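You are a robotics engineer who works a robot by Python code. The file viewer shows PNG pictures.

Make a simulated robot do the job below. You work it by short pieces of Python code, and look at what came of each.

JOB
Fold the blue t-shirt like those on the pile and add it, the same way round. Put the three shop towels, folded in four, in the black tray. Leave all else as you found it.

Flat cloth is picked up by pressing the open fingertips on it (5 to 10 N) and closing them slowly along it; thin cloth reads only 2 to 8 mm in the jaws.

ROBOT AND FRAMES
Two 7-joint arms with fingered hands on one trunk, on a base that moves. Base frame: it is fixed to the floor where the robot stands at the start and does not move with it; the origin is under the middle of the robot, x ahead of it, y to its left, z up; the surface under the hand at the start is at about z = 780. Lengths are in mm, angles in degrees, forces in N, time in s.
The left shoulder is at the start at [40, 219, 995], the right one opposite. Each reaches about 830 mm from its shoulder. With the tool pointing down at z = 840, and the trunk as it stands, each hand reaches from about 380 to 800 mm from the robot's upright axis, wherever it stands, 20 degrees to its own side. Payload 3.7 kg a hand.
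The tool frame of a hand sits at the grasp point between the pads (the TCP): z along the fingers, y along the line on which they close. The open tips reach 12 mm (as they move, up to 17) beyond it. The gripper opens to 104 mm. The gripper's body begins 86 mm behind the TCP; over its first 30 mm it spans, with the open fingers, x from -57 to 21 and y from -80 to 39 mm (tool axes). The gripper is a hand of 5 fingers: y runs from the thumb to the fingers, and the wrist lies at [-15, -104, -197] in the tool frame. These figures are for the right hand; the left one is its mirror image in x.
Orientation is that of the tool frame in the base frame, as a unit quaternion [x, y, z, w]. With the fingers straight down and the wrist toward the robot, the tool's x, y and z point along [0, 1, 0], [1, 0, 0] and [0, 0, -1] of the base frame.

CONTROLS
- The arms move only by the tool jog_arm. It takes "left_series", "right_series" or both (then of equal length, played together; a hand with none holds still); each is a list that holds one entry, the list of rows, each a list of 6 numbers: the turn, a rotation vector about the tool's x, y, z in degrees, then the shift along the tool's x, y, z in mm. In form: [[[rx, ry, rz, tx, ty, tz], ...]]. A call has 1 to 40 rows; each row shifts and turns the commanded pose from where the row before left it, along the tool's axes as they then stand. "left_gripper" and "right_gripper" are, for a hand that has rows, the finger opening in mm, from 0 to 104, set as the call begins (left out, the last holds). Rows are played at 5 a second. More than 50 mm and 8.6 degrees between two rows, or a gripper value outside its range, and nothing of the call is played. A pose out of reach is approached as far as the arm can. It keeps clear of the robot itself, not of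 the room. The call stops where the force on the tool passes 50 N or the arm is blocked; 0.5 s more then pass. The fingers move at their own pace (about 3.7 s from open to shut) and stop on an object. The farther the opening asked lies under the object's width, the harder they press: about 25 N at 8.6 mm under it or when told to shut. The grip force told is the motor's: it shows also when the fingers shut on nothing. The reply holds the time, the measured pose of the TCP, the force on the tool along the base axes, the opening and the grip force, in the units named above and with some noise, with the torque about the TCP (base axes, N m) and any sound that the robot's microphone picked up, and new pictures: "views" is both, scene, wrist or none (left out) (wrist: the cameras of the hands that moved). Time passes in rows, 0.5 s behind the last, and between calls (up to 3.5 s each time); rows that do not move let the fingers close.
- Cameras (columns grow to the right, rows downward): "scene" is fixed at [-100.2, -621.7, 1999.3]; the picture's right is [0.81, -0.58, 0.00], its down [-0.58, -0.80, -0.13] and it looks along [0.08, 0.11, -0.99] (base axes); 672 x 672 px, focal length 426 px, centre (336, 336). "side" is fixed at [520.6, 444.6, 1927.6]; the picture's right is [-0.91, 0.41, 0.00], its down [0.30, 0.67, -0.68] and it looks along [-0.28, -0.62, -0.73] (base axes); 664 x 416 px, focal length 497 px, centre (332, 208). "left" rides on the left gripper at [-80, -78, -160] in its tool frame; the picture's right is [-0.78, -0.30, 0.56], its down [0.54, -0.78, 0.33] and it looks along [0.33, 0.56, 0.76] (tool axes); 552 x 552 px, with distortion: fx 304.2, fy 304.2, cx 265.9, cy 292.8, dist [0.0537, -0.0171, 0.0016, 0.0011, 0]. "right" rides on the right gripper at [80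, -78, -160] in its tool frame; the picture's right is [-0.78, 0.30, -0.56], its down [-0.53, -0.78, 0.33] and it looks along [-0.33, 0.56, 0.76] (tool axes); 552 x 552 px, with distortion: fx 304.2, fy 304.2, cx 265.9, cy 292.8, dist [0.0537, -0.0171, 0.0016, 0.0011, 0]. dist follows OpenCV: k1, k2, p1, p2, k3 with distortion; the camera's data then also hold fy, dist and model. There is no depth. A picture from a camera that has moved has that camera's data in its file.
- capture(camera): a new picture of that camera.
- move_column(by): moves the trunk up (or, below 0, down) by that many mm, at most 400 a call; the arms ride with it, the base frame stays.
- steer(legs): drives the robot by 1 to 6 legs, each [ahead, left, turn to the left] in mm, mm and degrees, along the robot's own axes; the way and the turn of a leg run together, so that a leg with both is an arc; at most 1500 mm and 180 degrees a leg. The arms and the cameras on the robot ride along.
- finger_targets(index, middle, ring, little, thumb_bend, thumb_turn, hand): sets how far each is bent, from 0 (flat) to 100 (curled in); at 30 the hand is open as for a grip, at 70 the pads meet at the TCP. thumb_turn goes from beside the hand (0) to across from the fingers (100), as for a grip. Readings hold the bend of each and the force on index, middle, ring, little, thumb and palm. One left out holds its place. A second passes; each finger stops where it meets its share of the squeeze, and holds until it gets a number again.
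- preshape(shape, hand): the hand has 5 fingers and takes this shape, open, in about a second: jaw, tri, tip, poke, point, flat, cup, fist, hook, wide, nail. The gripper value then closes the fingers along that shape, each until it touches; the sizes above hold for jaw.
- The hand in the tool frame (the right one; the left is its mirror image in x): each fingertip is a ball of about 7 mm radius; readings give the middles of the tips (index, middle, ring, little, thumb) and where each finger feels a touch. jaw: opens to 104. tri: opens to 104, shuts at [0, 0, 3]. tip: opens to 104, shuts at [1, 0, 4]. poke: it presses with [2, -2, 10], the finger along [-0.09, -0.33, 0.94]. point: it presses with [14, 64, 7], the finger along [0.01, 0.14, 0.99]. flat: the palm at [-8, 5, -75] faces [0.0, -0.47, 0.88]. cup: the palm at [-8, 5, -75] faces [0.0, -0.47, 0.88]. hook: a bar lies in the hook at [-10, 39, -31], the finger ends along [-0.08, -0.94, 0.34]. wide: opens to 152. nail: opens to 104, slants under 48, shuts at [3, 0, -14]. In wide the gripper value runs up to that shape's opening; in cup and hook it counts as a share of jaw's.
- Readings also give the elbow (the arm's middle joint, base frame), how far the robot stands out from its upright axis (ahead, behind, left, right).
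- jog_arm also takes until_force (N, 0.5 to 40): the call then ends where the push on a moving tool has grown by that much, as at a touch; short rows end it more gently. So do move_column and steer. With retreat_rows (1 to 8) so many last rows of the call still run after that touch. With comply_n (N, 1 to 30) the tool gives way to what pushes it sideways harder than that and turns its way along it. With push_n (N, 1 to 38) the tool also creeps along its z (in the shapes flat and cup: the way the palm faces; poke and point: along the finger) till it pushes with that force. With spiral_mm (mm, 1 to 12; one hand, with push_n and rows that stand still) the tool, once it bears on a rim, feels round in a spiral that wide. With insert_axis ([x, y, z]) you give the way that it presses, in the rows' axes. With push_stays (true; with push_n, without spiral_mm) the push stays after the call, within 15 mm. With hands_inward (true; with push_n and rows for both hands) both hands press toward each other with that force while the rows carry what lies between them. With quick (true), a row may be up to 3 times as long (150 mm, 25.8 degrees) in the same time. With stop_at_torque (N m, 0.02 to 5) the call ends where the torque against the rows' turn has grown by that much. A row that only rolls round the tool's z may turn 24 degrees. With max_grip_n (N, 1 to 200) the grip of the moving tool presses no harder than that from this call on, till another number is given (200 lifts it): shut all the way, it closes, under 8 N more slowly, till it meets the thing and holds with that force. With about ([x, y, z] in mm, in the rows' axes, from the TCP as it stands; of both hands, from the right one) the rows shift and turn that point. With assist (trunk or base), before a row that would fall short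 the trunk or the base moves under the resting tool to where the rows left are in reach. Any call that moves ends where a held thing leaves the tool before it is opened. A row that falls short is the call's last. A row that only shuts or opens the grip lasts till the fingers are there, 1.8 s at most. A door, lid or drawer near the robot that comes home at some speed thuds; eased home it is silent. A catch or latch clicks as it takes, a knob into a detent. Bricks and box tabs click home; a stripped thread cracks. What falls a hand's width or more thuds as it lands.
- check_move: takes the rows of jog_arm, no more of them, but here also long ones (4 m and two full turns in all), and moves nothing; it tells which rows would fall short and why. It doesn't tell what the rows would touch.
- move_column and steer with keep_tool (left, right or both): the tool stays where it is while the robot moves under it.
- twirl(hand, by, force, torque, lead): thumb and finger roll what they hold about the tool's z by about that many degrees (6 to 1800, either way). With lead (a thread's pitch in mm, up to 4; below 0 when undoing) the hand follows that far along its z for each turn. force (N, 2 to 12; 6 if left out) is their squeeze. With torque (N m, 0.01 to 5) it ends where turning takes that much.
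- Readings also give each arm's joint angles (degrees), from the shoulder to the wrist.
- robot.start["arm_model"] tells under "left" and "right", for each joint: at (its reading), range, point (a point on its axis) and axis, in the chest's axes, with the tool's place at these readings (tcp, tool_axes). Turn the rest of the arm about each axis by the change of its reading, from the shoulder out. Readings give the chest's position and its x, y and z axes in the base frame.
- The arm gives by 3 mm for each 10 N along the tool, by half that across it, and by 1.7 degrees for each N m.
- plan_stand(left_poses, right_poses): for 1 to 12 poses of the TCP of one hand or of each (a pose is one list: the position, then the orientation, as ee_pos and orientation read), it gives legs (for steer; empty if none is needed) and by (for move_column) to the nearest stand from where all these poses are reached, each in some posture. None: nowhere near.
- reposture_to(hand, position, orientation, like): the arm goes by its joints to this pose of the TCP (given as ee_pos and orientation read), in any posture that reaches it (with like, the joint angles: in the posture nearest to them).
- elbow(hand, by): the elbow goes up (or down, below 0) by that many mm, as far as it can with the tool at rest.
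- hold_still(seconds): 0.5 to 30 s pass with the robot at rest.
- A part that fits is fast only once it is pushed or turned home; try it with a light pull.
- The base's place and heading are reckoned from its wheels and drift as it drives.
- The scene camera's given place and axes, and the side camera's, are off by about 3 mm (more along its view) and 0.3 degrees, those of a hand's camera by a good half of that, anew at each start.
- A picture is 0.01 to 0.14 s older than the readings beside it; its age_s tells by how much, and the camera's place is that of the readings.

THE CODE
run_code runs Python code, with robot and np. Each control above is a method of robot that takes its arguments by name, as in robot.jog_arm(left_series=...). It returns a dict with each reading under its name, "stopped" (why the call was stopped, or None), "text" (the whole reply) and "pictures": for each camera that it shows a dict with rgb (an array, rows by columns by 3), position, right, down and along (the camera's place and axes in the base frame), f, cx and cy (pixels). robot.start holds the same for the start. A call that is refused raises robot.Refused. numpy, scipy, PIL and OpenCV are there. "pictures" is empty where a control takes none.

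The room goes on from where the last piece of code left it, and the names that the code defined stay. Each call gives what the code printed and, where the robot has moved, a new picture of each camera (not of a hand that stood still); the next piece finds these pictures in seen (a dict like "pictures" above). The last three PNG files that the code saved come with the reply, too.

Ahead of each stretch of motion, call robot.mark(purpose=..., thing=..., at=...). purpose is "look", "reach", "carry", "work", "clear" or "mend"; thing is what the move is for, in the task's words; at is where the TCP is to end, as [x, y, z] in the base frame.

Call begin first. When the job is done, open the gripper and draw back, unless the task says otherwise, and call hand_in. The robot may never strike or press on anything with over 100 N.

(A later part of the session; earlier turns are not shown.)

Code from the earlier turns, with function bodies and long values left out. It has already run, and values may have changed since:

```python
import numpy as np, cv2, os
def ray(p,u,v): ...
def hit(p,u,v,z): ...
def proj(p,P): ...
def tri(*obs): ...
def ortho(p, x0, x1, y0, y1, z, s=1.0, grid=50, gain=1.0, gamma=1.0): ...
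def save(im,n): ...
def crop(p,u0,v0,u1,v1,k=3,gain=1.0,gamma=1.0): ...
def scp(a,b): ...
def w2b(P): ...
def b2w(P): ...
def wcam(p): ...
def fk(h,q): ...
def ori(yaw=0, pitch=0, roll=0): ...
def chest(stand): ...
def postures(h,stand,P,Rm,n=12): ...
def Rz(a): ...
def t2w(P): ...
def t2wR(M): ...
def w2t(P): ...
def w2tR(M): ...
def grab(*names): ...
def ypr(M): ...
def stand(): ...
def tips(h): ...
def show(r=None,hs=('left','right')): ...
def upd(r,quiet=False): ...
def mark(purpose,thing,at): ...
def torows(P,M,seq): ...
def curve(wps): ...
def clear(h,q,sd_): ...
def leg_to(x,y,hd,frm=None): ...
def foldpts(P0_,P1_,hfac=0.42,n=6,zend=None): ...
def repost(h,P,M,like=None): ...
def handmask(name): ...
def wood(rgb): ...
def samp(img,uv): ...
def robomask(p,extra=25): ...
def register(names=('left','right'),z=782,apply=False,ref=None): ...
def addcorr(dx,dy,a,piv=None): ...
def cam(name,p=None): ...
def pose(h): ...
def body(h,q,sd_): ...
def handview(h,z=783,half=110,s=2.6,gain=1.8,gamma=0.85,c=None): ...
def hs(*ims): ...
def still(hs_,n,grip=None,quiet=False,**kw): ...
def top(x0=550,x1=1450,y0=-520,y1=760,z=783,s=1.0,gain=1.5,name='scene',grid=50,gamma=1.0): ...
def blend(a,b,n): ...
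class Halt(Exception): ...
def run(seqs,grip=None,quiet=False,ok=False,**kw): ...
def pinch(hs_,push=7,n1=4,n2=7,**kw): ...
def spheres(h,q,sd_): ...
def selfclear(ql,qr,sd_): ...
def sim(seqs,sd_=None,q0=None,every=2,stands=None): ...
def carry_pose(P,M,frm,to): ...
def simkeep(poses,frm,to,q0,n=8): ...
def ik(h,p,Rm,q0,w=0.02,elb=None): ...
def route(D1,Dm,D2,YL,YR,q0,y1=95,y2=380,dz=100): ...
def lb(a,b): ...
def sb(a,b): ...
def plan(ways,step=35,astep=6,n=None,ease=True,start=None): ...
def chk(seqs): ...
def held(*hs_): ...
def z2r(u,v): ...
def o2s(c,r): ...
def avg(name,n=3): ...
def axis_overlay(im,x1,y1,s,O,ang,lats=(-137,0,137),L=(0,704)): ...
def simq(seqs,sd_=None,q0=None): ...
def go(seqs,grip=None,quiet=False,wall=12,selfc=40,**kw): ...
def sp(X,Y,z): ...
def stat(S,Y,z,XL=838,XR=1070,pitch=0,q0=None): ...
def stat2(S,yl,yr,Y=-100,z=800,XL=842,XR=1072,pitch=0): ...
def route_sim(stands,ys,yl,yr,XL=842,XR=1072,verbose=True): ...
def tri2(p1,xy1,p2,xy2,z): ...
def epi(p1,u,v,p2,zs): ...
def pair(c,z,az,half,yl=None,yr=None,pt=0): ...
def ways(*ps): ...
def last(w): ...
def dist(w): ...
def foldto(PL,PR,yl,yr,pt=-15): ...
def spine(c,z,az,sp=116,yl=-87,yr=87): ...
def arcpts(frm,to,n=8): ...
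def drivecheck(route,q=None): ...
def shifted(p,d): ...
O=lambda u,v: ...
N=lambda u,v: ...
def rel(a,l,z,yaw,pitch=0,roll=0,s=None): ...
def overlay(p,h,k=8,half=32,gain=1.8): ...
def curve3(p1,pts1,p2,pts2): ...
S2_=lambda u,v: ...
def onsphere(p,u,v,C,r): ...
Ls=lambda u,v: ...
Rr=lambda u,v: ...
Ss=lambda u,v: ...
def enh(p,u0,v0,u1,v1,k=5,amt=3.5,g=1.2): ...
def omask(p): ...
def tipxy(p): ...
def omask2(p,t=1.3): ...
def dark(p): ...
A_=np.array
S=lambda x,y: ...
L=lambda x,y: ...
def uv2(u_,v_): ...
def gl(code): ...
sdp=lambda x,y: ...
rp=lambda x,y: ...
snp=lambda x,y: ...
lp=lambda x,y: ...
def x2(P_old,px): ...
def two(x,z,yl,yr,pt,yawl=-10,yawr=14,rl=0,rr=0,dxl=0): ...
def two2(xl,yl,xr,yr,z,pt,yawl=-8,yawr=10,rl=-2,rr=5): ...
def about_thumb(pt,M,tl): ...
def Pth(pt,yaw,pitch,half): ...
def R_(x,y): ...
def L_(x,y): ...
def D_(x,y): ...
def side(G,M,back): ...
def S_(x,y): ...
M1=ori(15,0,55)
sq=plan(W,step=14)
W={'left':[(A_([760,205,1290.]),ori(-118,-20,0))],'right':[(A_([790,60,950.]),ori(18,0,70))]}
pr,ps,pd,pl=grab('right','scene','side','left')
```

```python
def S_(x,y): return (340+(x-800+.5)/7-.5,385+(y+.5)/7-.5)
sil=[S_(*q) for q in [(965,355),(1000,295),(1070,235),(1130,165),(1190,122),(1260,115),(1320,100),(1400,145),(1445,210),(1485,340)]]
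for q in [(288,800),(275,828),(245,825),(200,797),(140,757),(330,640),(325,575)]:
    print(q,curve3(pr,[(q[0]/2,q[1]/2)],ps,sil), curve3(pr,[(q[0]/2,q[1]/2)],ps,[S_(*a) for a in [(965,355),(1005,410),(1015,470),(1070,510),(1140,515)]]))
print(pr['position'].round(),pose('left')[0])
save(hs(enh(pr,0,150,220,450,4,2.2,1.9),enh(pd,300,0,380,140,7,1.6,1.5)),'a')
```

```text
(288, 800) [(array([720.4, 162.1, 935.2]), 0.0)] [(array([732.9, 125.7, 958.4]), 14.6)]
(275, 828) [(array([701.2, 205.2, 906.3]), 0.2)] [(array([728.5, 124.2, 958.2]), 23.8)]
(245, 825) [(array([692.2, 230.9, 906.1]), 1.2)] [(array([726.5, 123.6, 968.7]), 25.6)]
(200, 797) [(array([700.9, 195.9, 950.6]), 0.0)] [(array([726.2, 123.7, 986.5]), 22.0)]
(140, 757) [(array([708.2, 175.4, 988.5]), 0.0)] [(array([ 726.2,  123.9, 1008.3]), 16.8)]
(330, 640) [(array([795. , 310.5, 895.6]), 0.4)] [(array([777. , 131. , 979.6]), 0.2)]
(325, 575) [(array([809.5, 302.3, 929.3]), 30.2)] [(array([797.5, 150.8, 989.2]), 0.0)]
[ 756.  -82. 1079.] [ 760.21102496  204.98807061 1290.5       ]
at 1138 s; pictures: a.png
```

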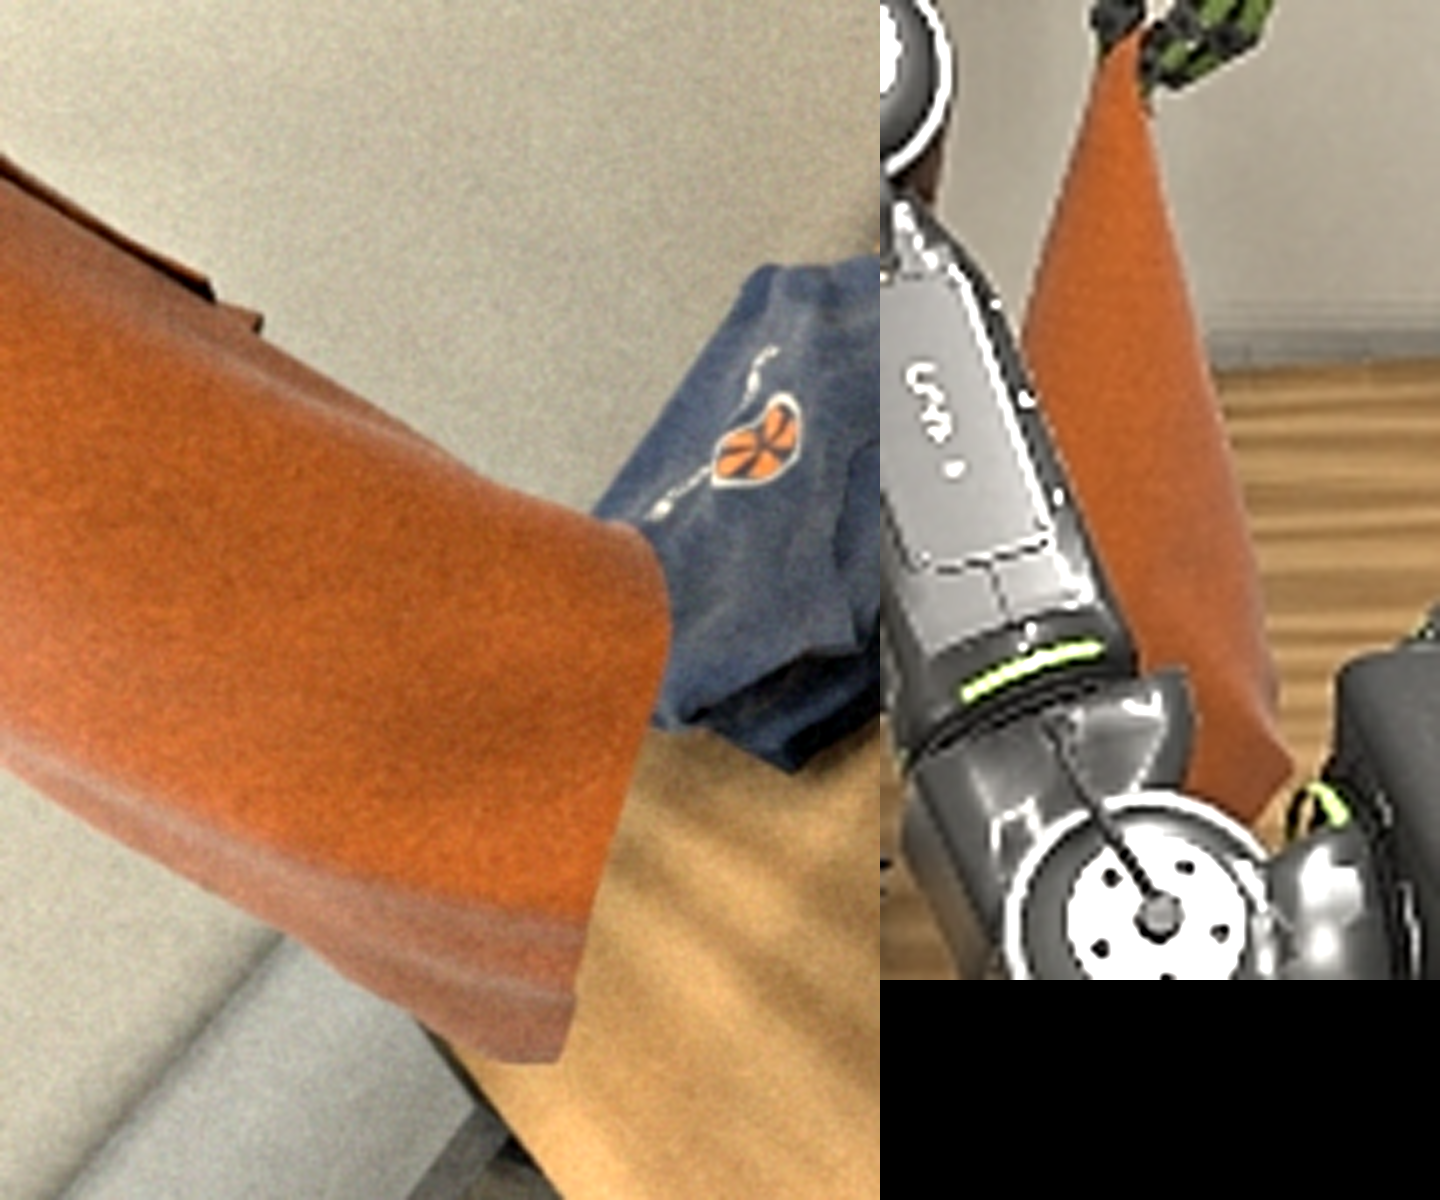

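```python
W={'left':[(A_([755,250,1245.]),ori(-105,-10,0)),(A_([752,272,1185.]),ori(-98,-5,0)),(A_([752,240,1174.]),ori(-95,-4,0)),(A_([755,150,1174.]),ori(-95,-4,0))],
   'right':[(A_([800,50,950.]),ori(18,0,66)),(A_([815,35,945.]),ori(18,0,62)),(A_([820,30,940.]),ori(18,0,60)),(A_([825,20,935.]),ori(18,0,58))]}
sq=plan(W,step=16)
go(sq,selfc=20)
upd(robot.hold_still(seconds=0.8),True)
pr,ps,pd,pl=grab('right','scene','side','left')
save(hs(enh(pr,0,0,400,480,2,1.5,1.8),enh(ps,310,385,438,510,7,1.5,1.6)),'a')
```

```text
sim left 20 rows (198, 'elb-Lwall', 10) ikerr 0.0 q [115, 25, -99, 74, 138, -79, -55] elb [ 549.  410. 1326.]
sim right 20 rows (41, 'elb-Rwall', 19) ikerr 0.0 q [88, 46, -121, 90, 27, 14, 124] elb [ 615. -361. 1185.]
   self (158, 'Lelb-head', 0)
t 1143.0 stand [ 288.8   33.5    7.6 1201.7] out [600.0, 310.0, 410.0, 500.0] 
left [ 754.7  149.9 1173.8] ypr [-95.   -3.6  -0. ] F [ 0.4 -0.3 -0.2] w 0.0 g 24.8 ff [0.0, 0.0, 0.0, 0.0, 0.0, 0.1] elb [ 553.  415. 1306.] q [111, 27, -90, 76, 132, -82, -51]
right [825.1  19.6 935.9] ypr [17.6 -0.4 57.6] F [-1.  -0.6 -0.5] w 30.0 g 0.0 ff [0.0, 0.0, 0.0, 0.0, 0.0, 0.1] elb [ 627. -349. 1215.] q [96, 42, -133, 92, 54, 17, 103]
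at 1144 s; pictures: scene, right, left, side, a.png
```

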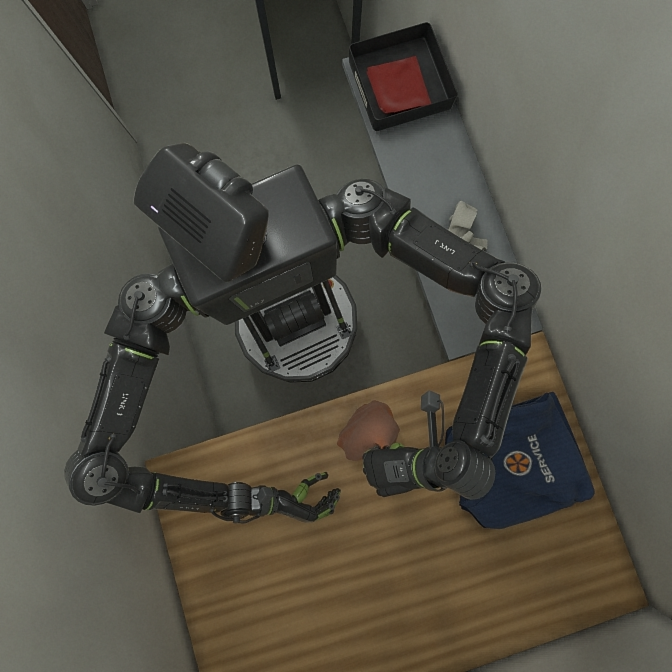

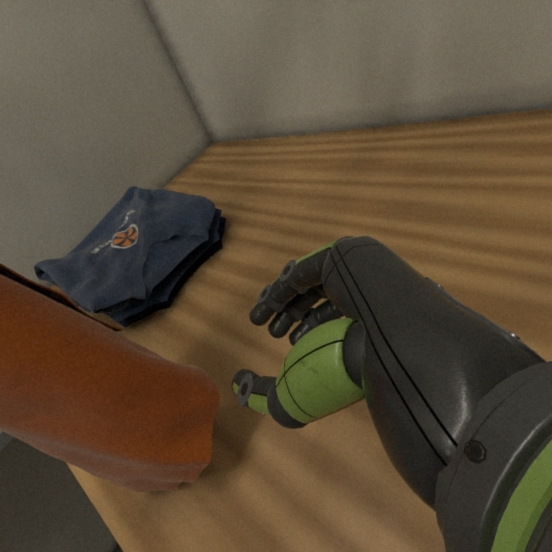

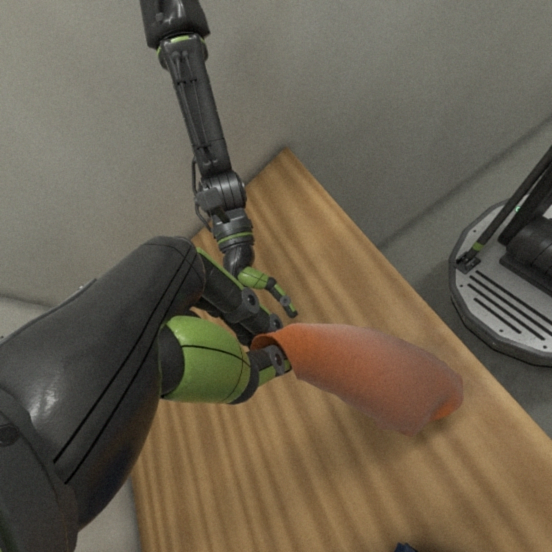

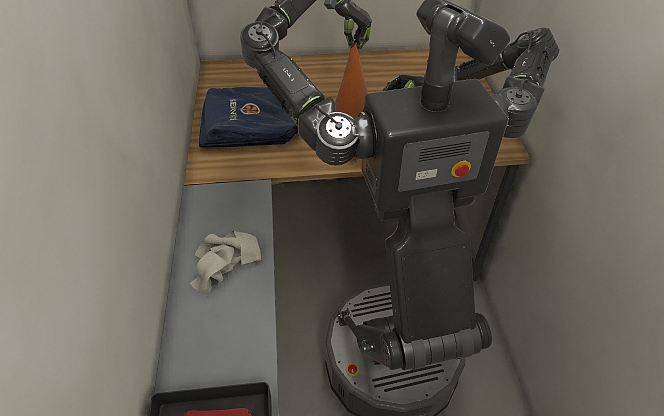

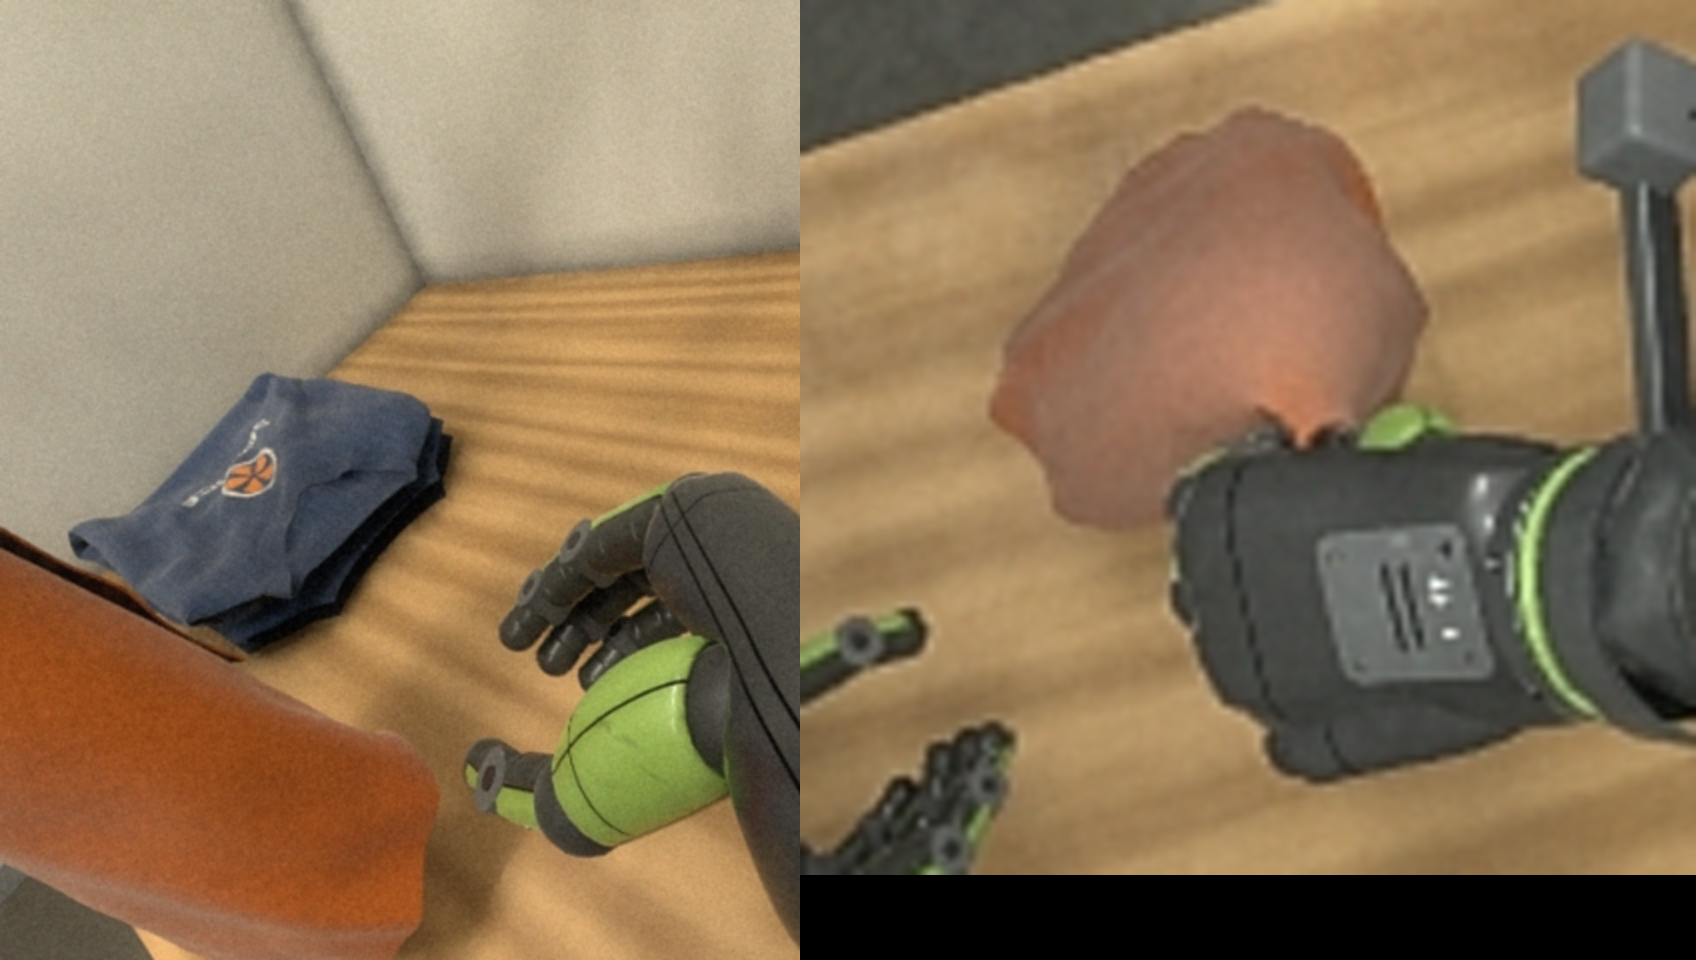

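```python
W={'left':[(A_([735,170,1205.]),ori(-102,-2,0)),(A_([712,190,1225.]),ori(-108,0,0))],
   'right':[(A_([828,50,945.]),ori(35,0,57)),(A_([822,95,950.]),ori(50,0,57))]}
sq=plan(W,step=16)
go(sq,selfc=20)
upd(robot.hold_still(seconds=1.0),True)
pr,ps,pd,pl=grab('right','scene','side','left')
save(hs(enh(pr,0,0,400,480,2,1.5,1.9),enh(ps,320,365,448,500,7,1.5,1.6)),'a')
```

```text
sim left 8 rows (225, 'elb-Lwall', 7) ikerr 0.0 q [113, 31, -86, 74, 140, -95, -61] elb [ 536.  437. 1313.]
sim right 8 rows (51, 'elb-Rwall', 0) ikerr 0.0 q [87, 22, -121, 55, 5, 54, 142] elb [ 667. -237. 1176.]
   self (197, 'Llf-Rcam', 0)
t 1147.0 stand [ 288.8   33.5    7.6 1201.4] out [630.0, 310.0, 440.0, 390.0] 
left [ 712.7  189.8 1225.1] ypr [-1.08e+02 -1.00e-01 -1.00e-01] F [ 0.4 -0.6  0. ] w 0.0 g 25.1 ff [0.0, 0.0, 0.1, 0.0, 0.0, 0.0] elb [ 534.  437. 1313.] q [113, 32, -85, 75, 140, -95, -61]
right [822.5  94.9 949.8] ypr [50.2  0.3 56.9] F [-0.8 -0.2 -0.2] w 30.0 g 0.1 ff [0.1, 0.1, 0.0, 0.1, 0.0, 0.0] elb [ 672. -234. 1194.] q [91, 20, -130, 57, 15, 53, 137]
at 1149 s; pictures: scene, right, left, side, a.png
```

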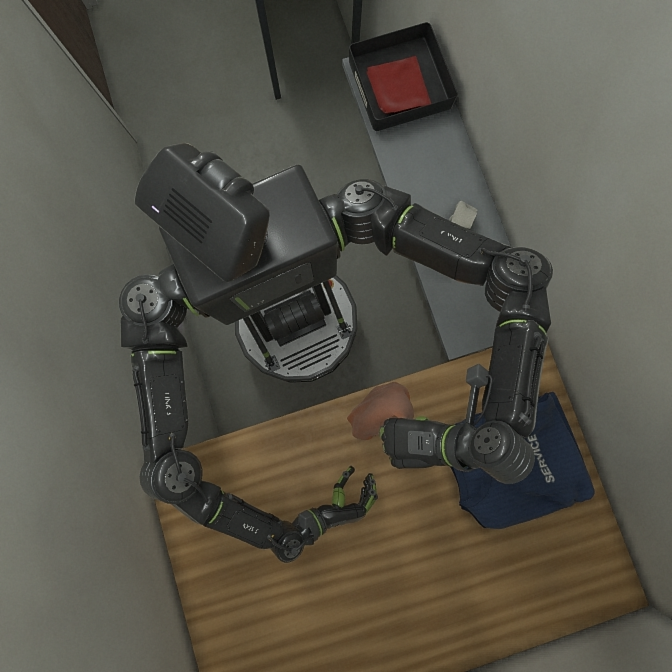

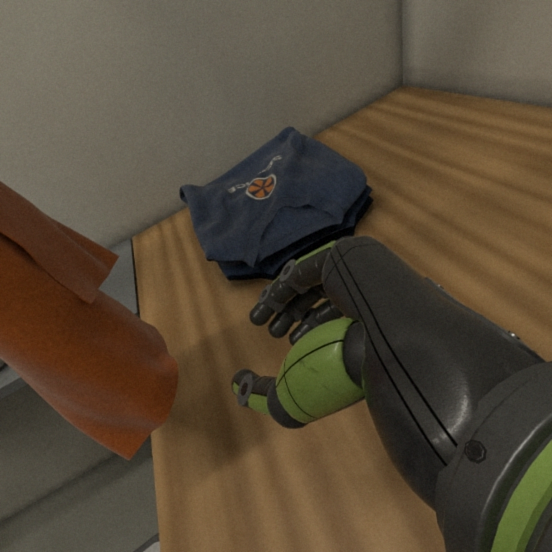

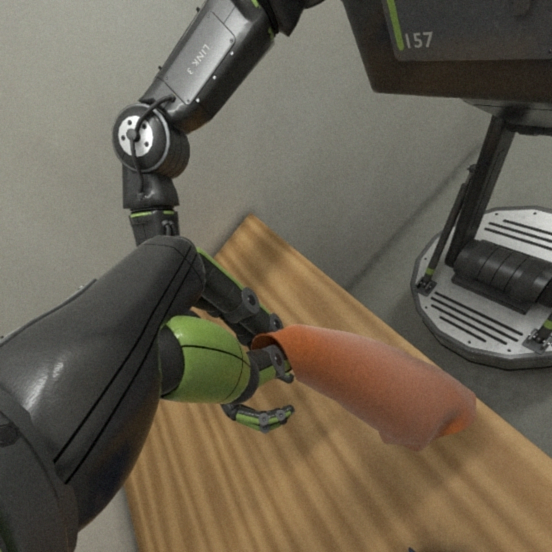

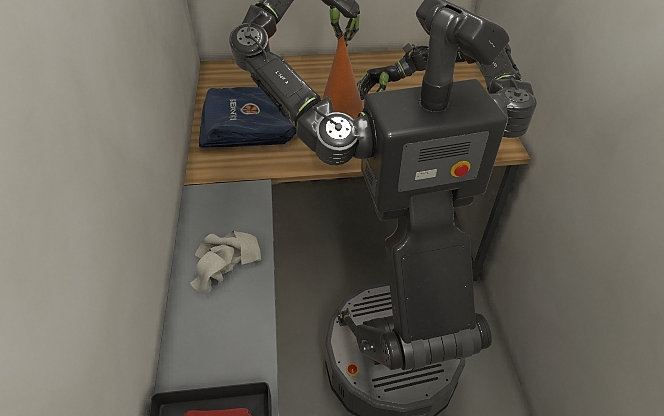

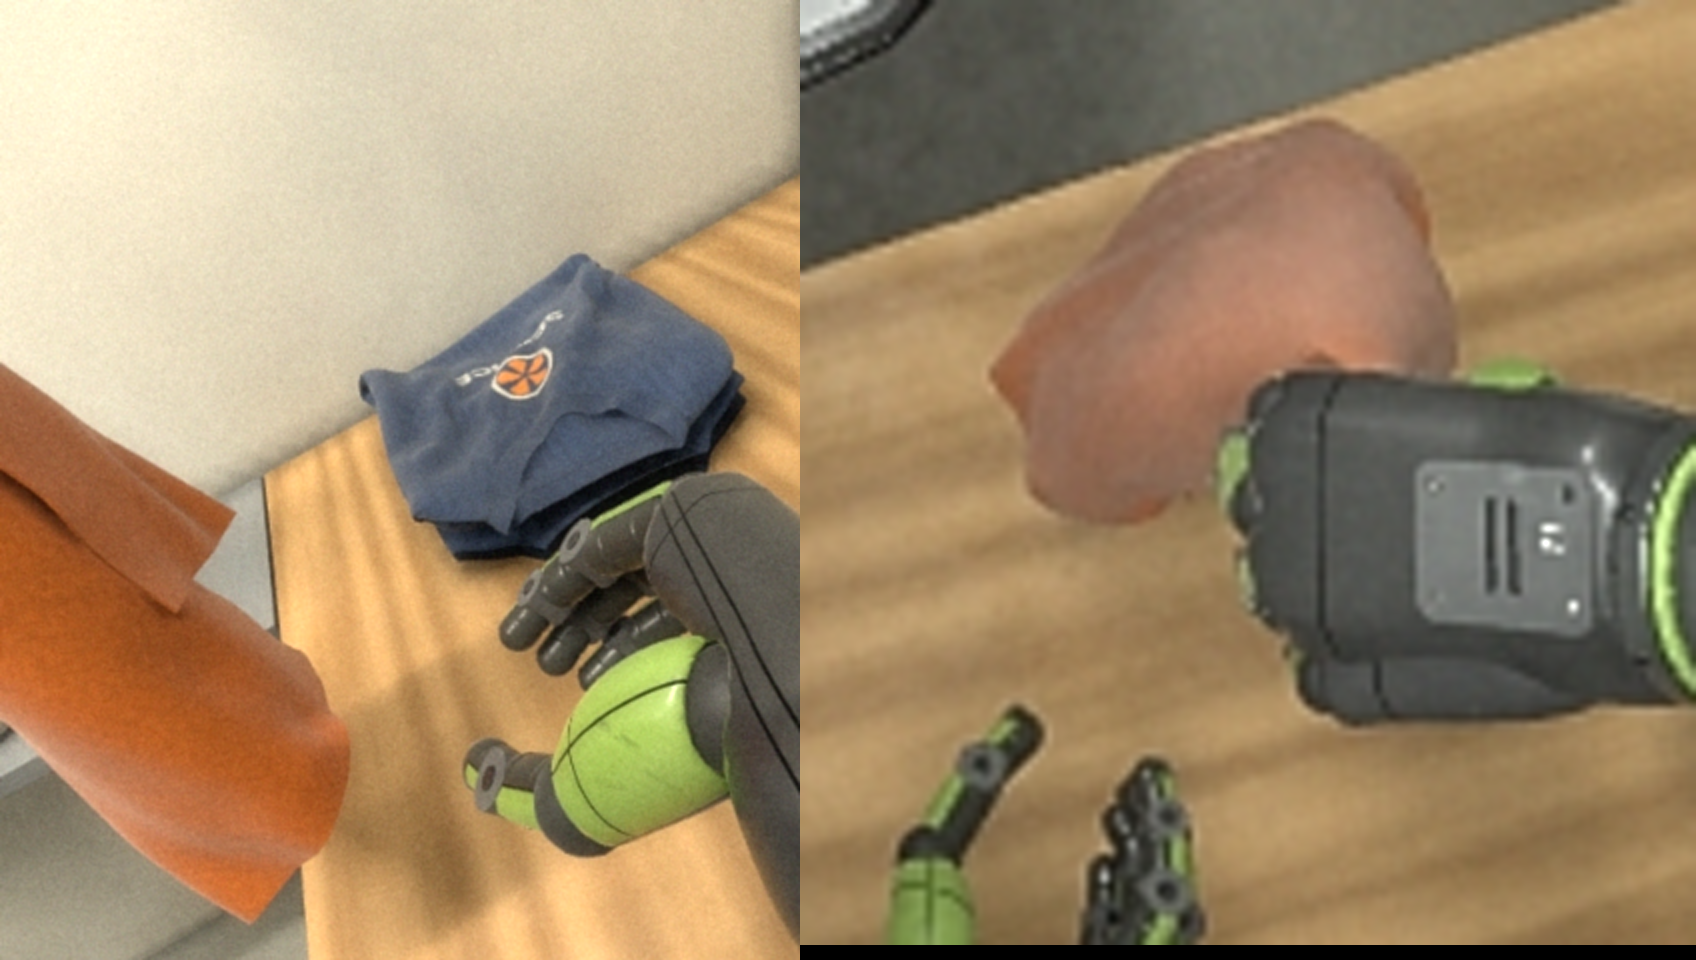

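```python
pr,ps,pl,pd=[avg(n,3) for n in ('right','scene','left','side')]
save(hs(enh(pr,0,160,200,380,4,2.2,2.0),enh(ps,345,410,400,450,14,2,1.6)),'a')
save(enh(pl,240,300,490,470,5,2,1.4),'b')
print('A',tri((pr,89,305),(ps,374.6,435.3)))
for q in [(89,305),(60,282),(35,262),(0,234),(118,257),(97,288)]:
    o,d=ray(pr,*q);print(q,[(o+d*(y-o[1])/d[1]).round().tolist() for y in (160,180,200,220,240)])
```

```text
A (array([ 742.7,  150.7, 1003.6]), [0.4, 0.4])
(89, 305) [[737.0, 160.0, 998.0], [725.0, 180.0, 986.0], [714.0, 200.0, 975.0], [702.0, 220.0, 963.0], [691.0, 240.0, 951.0]]
(60, 282) [[737.0, 160.0, 1021.0], [725.0, 180.0, 1012.0], [714.0, 200.0, 1003.0], [703.0, 220.0, 994.0], [691.0, 240.0, 985.0]]
(35, 262) [[737.0, 160.0, 1039.0], [726.0, 180.0, 1031.0], [714.0, 200.0, 1024.0], [703.0, 220.0, 1017.0], [691.0, 240.0, 1010.0]]
(0, 234) [[737.0, 160.0, 1059.0], [726.0, 180.0, 1054.0], [715.0, 200.0, 1049.0], [703.0, 220.0, 1044.0], [692.0, 240.0, 1039.0]]
(118, 257) [[774.0, 160.0, 1018.0], [766.0, 180.0, 1008.0], [759.0, 200.0, 999.0], [751.0, 220.0, 989.0], [744.0, 240.0, 980.0]]
(97, 288) [[749.0, 160.0, 1006.0], [739.0, 180.0, 995.0], [729.0, 200.0, 984.0], [719.0, 220.0, 974.0], [709.0, 240.0, 963.0]]
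at 1149 s; pictures: a.png, b.png
```

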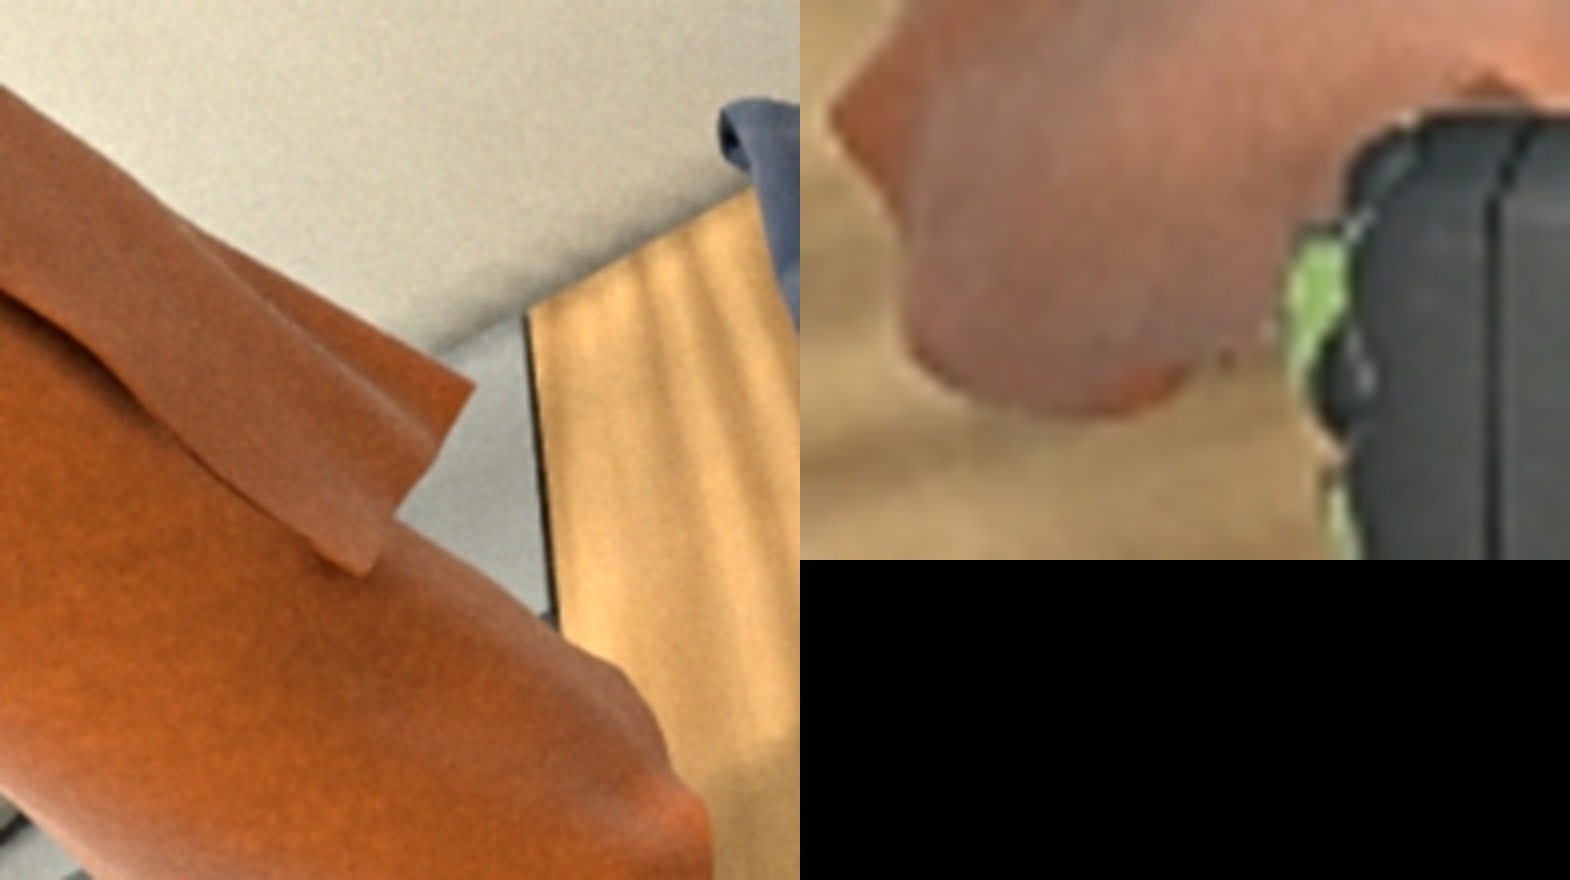

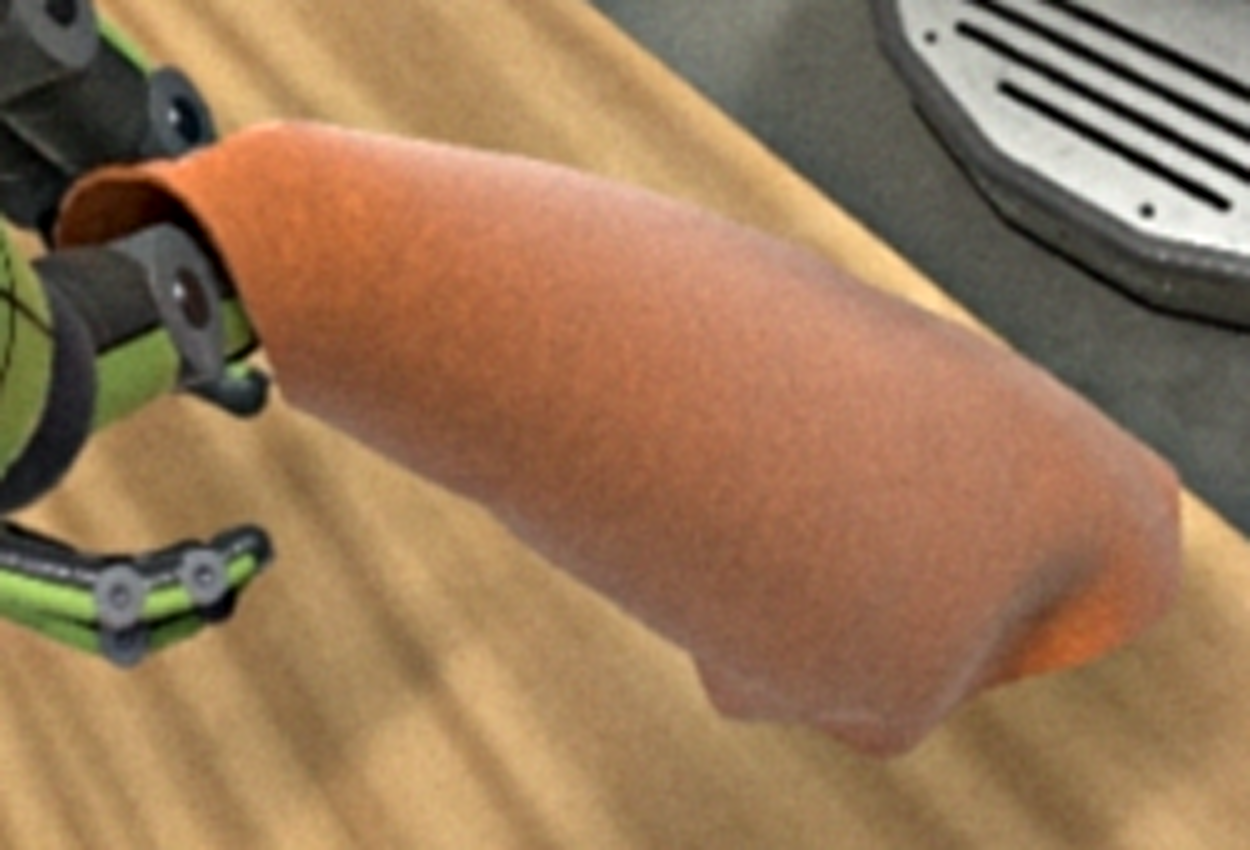

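```python
W={'right':[(A_([795,95,1020.]),ori(28,0,60)),(A_([745,125,1105.]),ori(8,0,62))]}
sq=plan(W,step=22)
go(sq,selfc=20)
pr,ps,pd,pl=grab('right','scene','side','left')
save(hs(enh(pr,60,150,380,470,3,1.5,1.8),enh(pl,180,220,490,470,3,1.5,1.4)),'a')
```

```text
sim right 11 rows (54, 'elb-Rwall', 8) ikerr 0.0 q [102, 44, -108, 122, 26, -27, 147] elb [ 619. -350. 1248.]
   self (108, 'Llf-Rcam', 10)
t 1151.3 stand [ 288.8   33.5    7.6 1201.9] out [560.0, 320.0, 440.0, 490.0] 
left [ 712.6  189.7 1225.2] ypr [-1.08e+02 -1.00e-01 -1.00e-01] F [ 0.3 -0.1  0. ] w 0.0 g 25.5 ff [0.0, 0.1, 0.0, 0.1, 0.0, 0.1] elb [ 535.  436. 1313.] q [113, 32, -85, 75, 139, -95, -61]
right [ 744.   124.5 1105.8] ypr [ 8.2  0.2 62. ] F [-0.8 -0.9 -0.6] w 30.0 g 0.0 ff [0.1, 0.0, 0.1, 0.0, 0.0, 0.0] elb [ 622. -351. 1253.] q [104, 43, -109, 123, 24, -28, 150]
at 1151 s; pictures: scene, right, side, a.png
```

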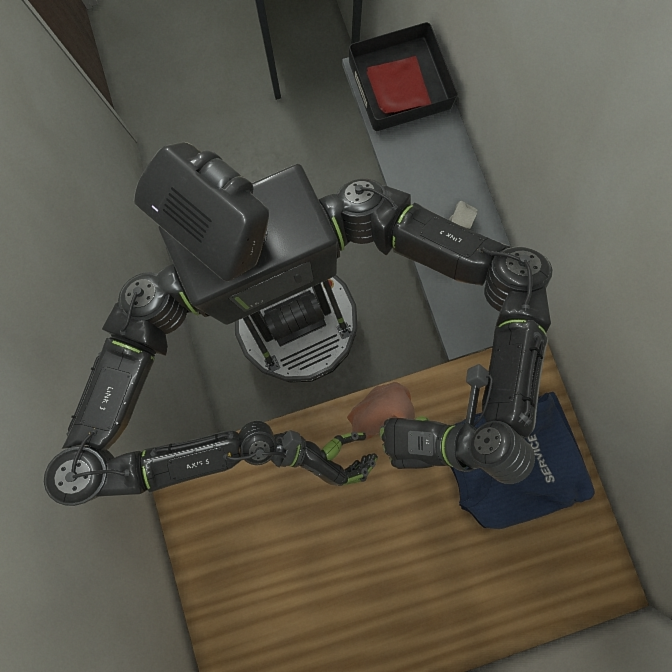

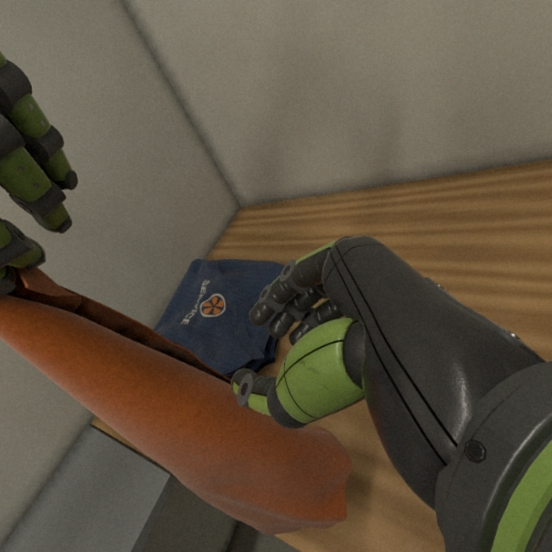

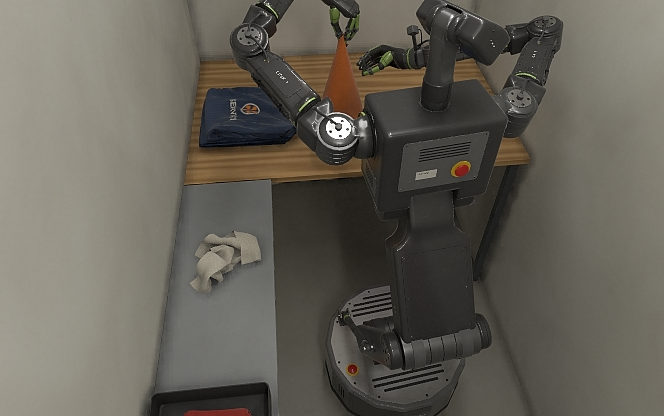

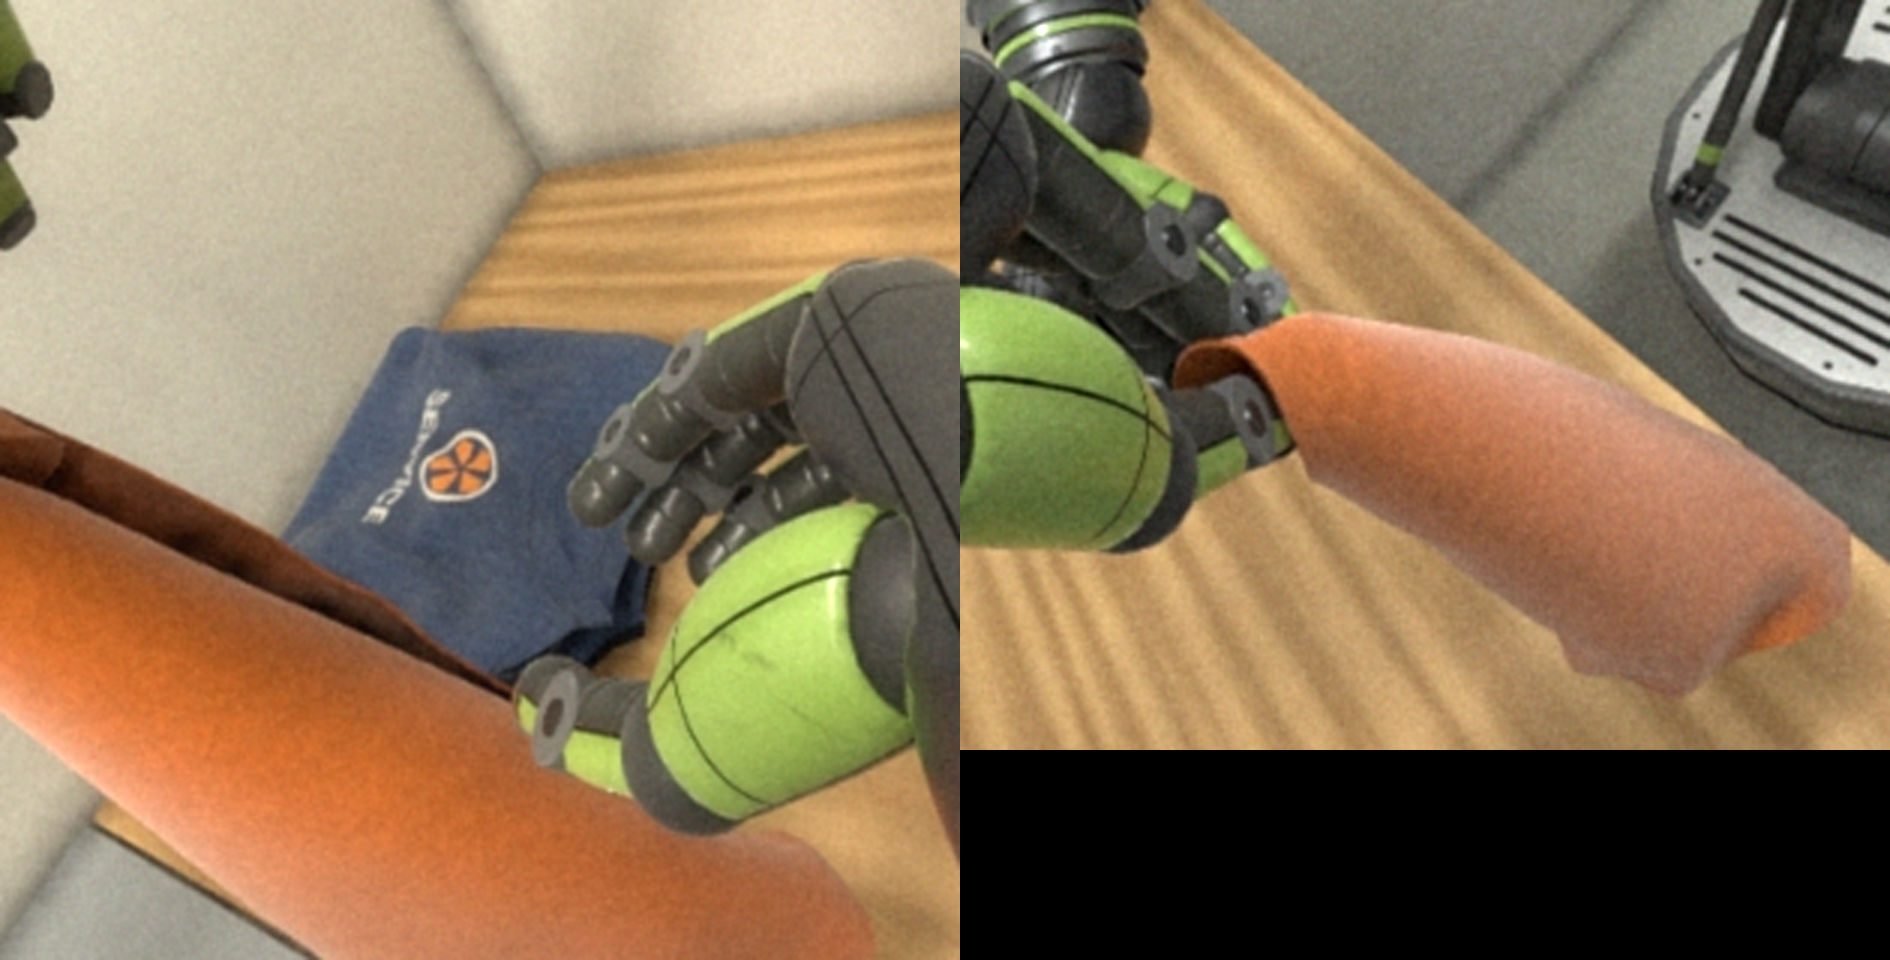

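```python
n=A_([40,23.,0]);n/=np.linalg.norm(n);p0=A_([737,160,0.])
for q in [(83,296),(127,317),(160,335),(193,354),(227,377)]:
    o,d=ray(pr,*q);print('lip',q,(o+d*((p0-o)@n)/(d@n)).round(1))
for q in [(93,323),(143,345),(193,367)]:
    o,d=ray(pr,*q);print('wall',q,[(o+d*(y-o[1])/d[1]).round().tolist() for y in (165,175,185)])
print(tips('right').round(),pr['position'].round())
```

```text
lip (83, 296) [ 719.9  189.7 1183.7]
lip (127, 317) [ 723.9  182.9 1159.6]
lip (160, 335) [ 726.6  178.1 1136.7]
lip (193, 354) [ 729.5  173.  1109.1]
lip (227, 377) [ 731.9  168.8 1071. ]
wall (93, 323) [[708.0, 165.0, 1181.0], [709.0, 175.0, 1177.0], [711.0, 185.0, 1172.0]]
wall (143, 345) [[713.0, 165.0, 1151.0], [715.0, 175.0, 1145.0], [717.0, 185.0, 1138.0]]
wall (193, 367) [[721.0, 165.0, 1110.0], [723.0, 175.0, 1101.0], [726.0, 185.0, 1092.0]]
[[ 765.  134. 1110.]
 [ 765.  126. 1094.]
 [ 767.  116. 1082.]
 [ 773.   98. 1074.]
 [ 721.  124. 1105.]] [ 682.   11. 1252.]
at 1151 s; pictures: none, as the robot has not moved
```

```python
MR=ori(6,0,62)
W={'right':[(A_([741,155,1146.]),MR),(A_([740,180,1143.]),MR),(A_([745,196,1134.]),MR)]}
go(plan(W,step=11),selfc=15)
pr,ps,pd,pl=grab('right','scene','side','left')
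save(hs(enh(pr,90,200,410,500,3,1.5,1.8),enh(pl,180,220,490,470,3,1.5,1.4)),'a')
```

```text
sim right 11 rows (59, 'elb-Rwall', 0) ikerr 0.0 q [100, 31, -100, 117, 32, -38, 146] elb [ 652. -285. 1251.]
   self (42, 'Lif-Rcam', 10)
t 1153.9 stand [ 288.8   33.5    7.6 1202.2] out [560.0, 310.0, 440.0, 420.0] 
left [ 712.5  190.2 1225.2] ypr [-1.08e+02 -1.00e-01 -1.00e-01] F [ 0.2 -0.3 -0.1] w 0.0 g 24.7 ff [0.1, 0.0, 0.0, 0.0, 0.0, 0.0] elb [ 535.  437. 1313.] q [113, 32, -85, 75, 139, -95, -61]
right [ 745.7  197.  1133.4] ypr [ 5.5 -0.4 62. ] F [-0.9 -0.5 -0.6] w 30.0 g 0.1 ff [0.0, 0.0, 0.2, 0.1, 0.1, 0.1] elb [ 653. -283. 1263.] q [103, 29, -102, 117, 31, -38, 150]
at 1155 s; pictures: scene, right, side, a.png
```

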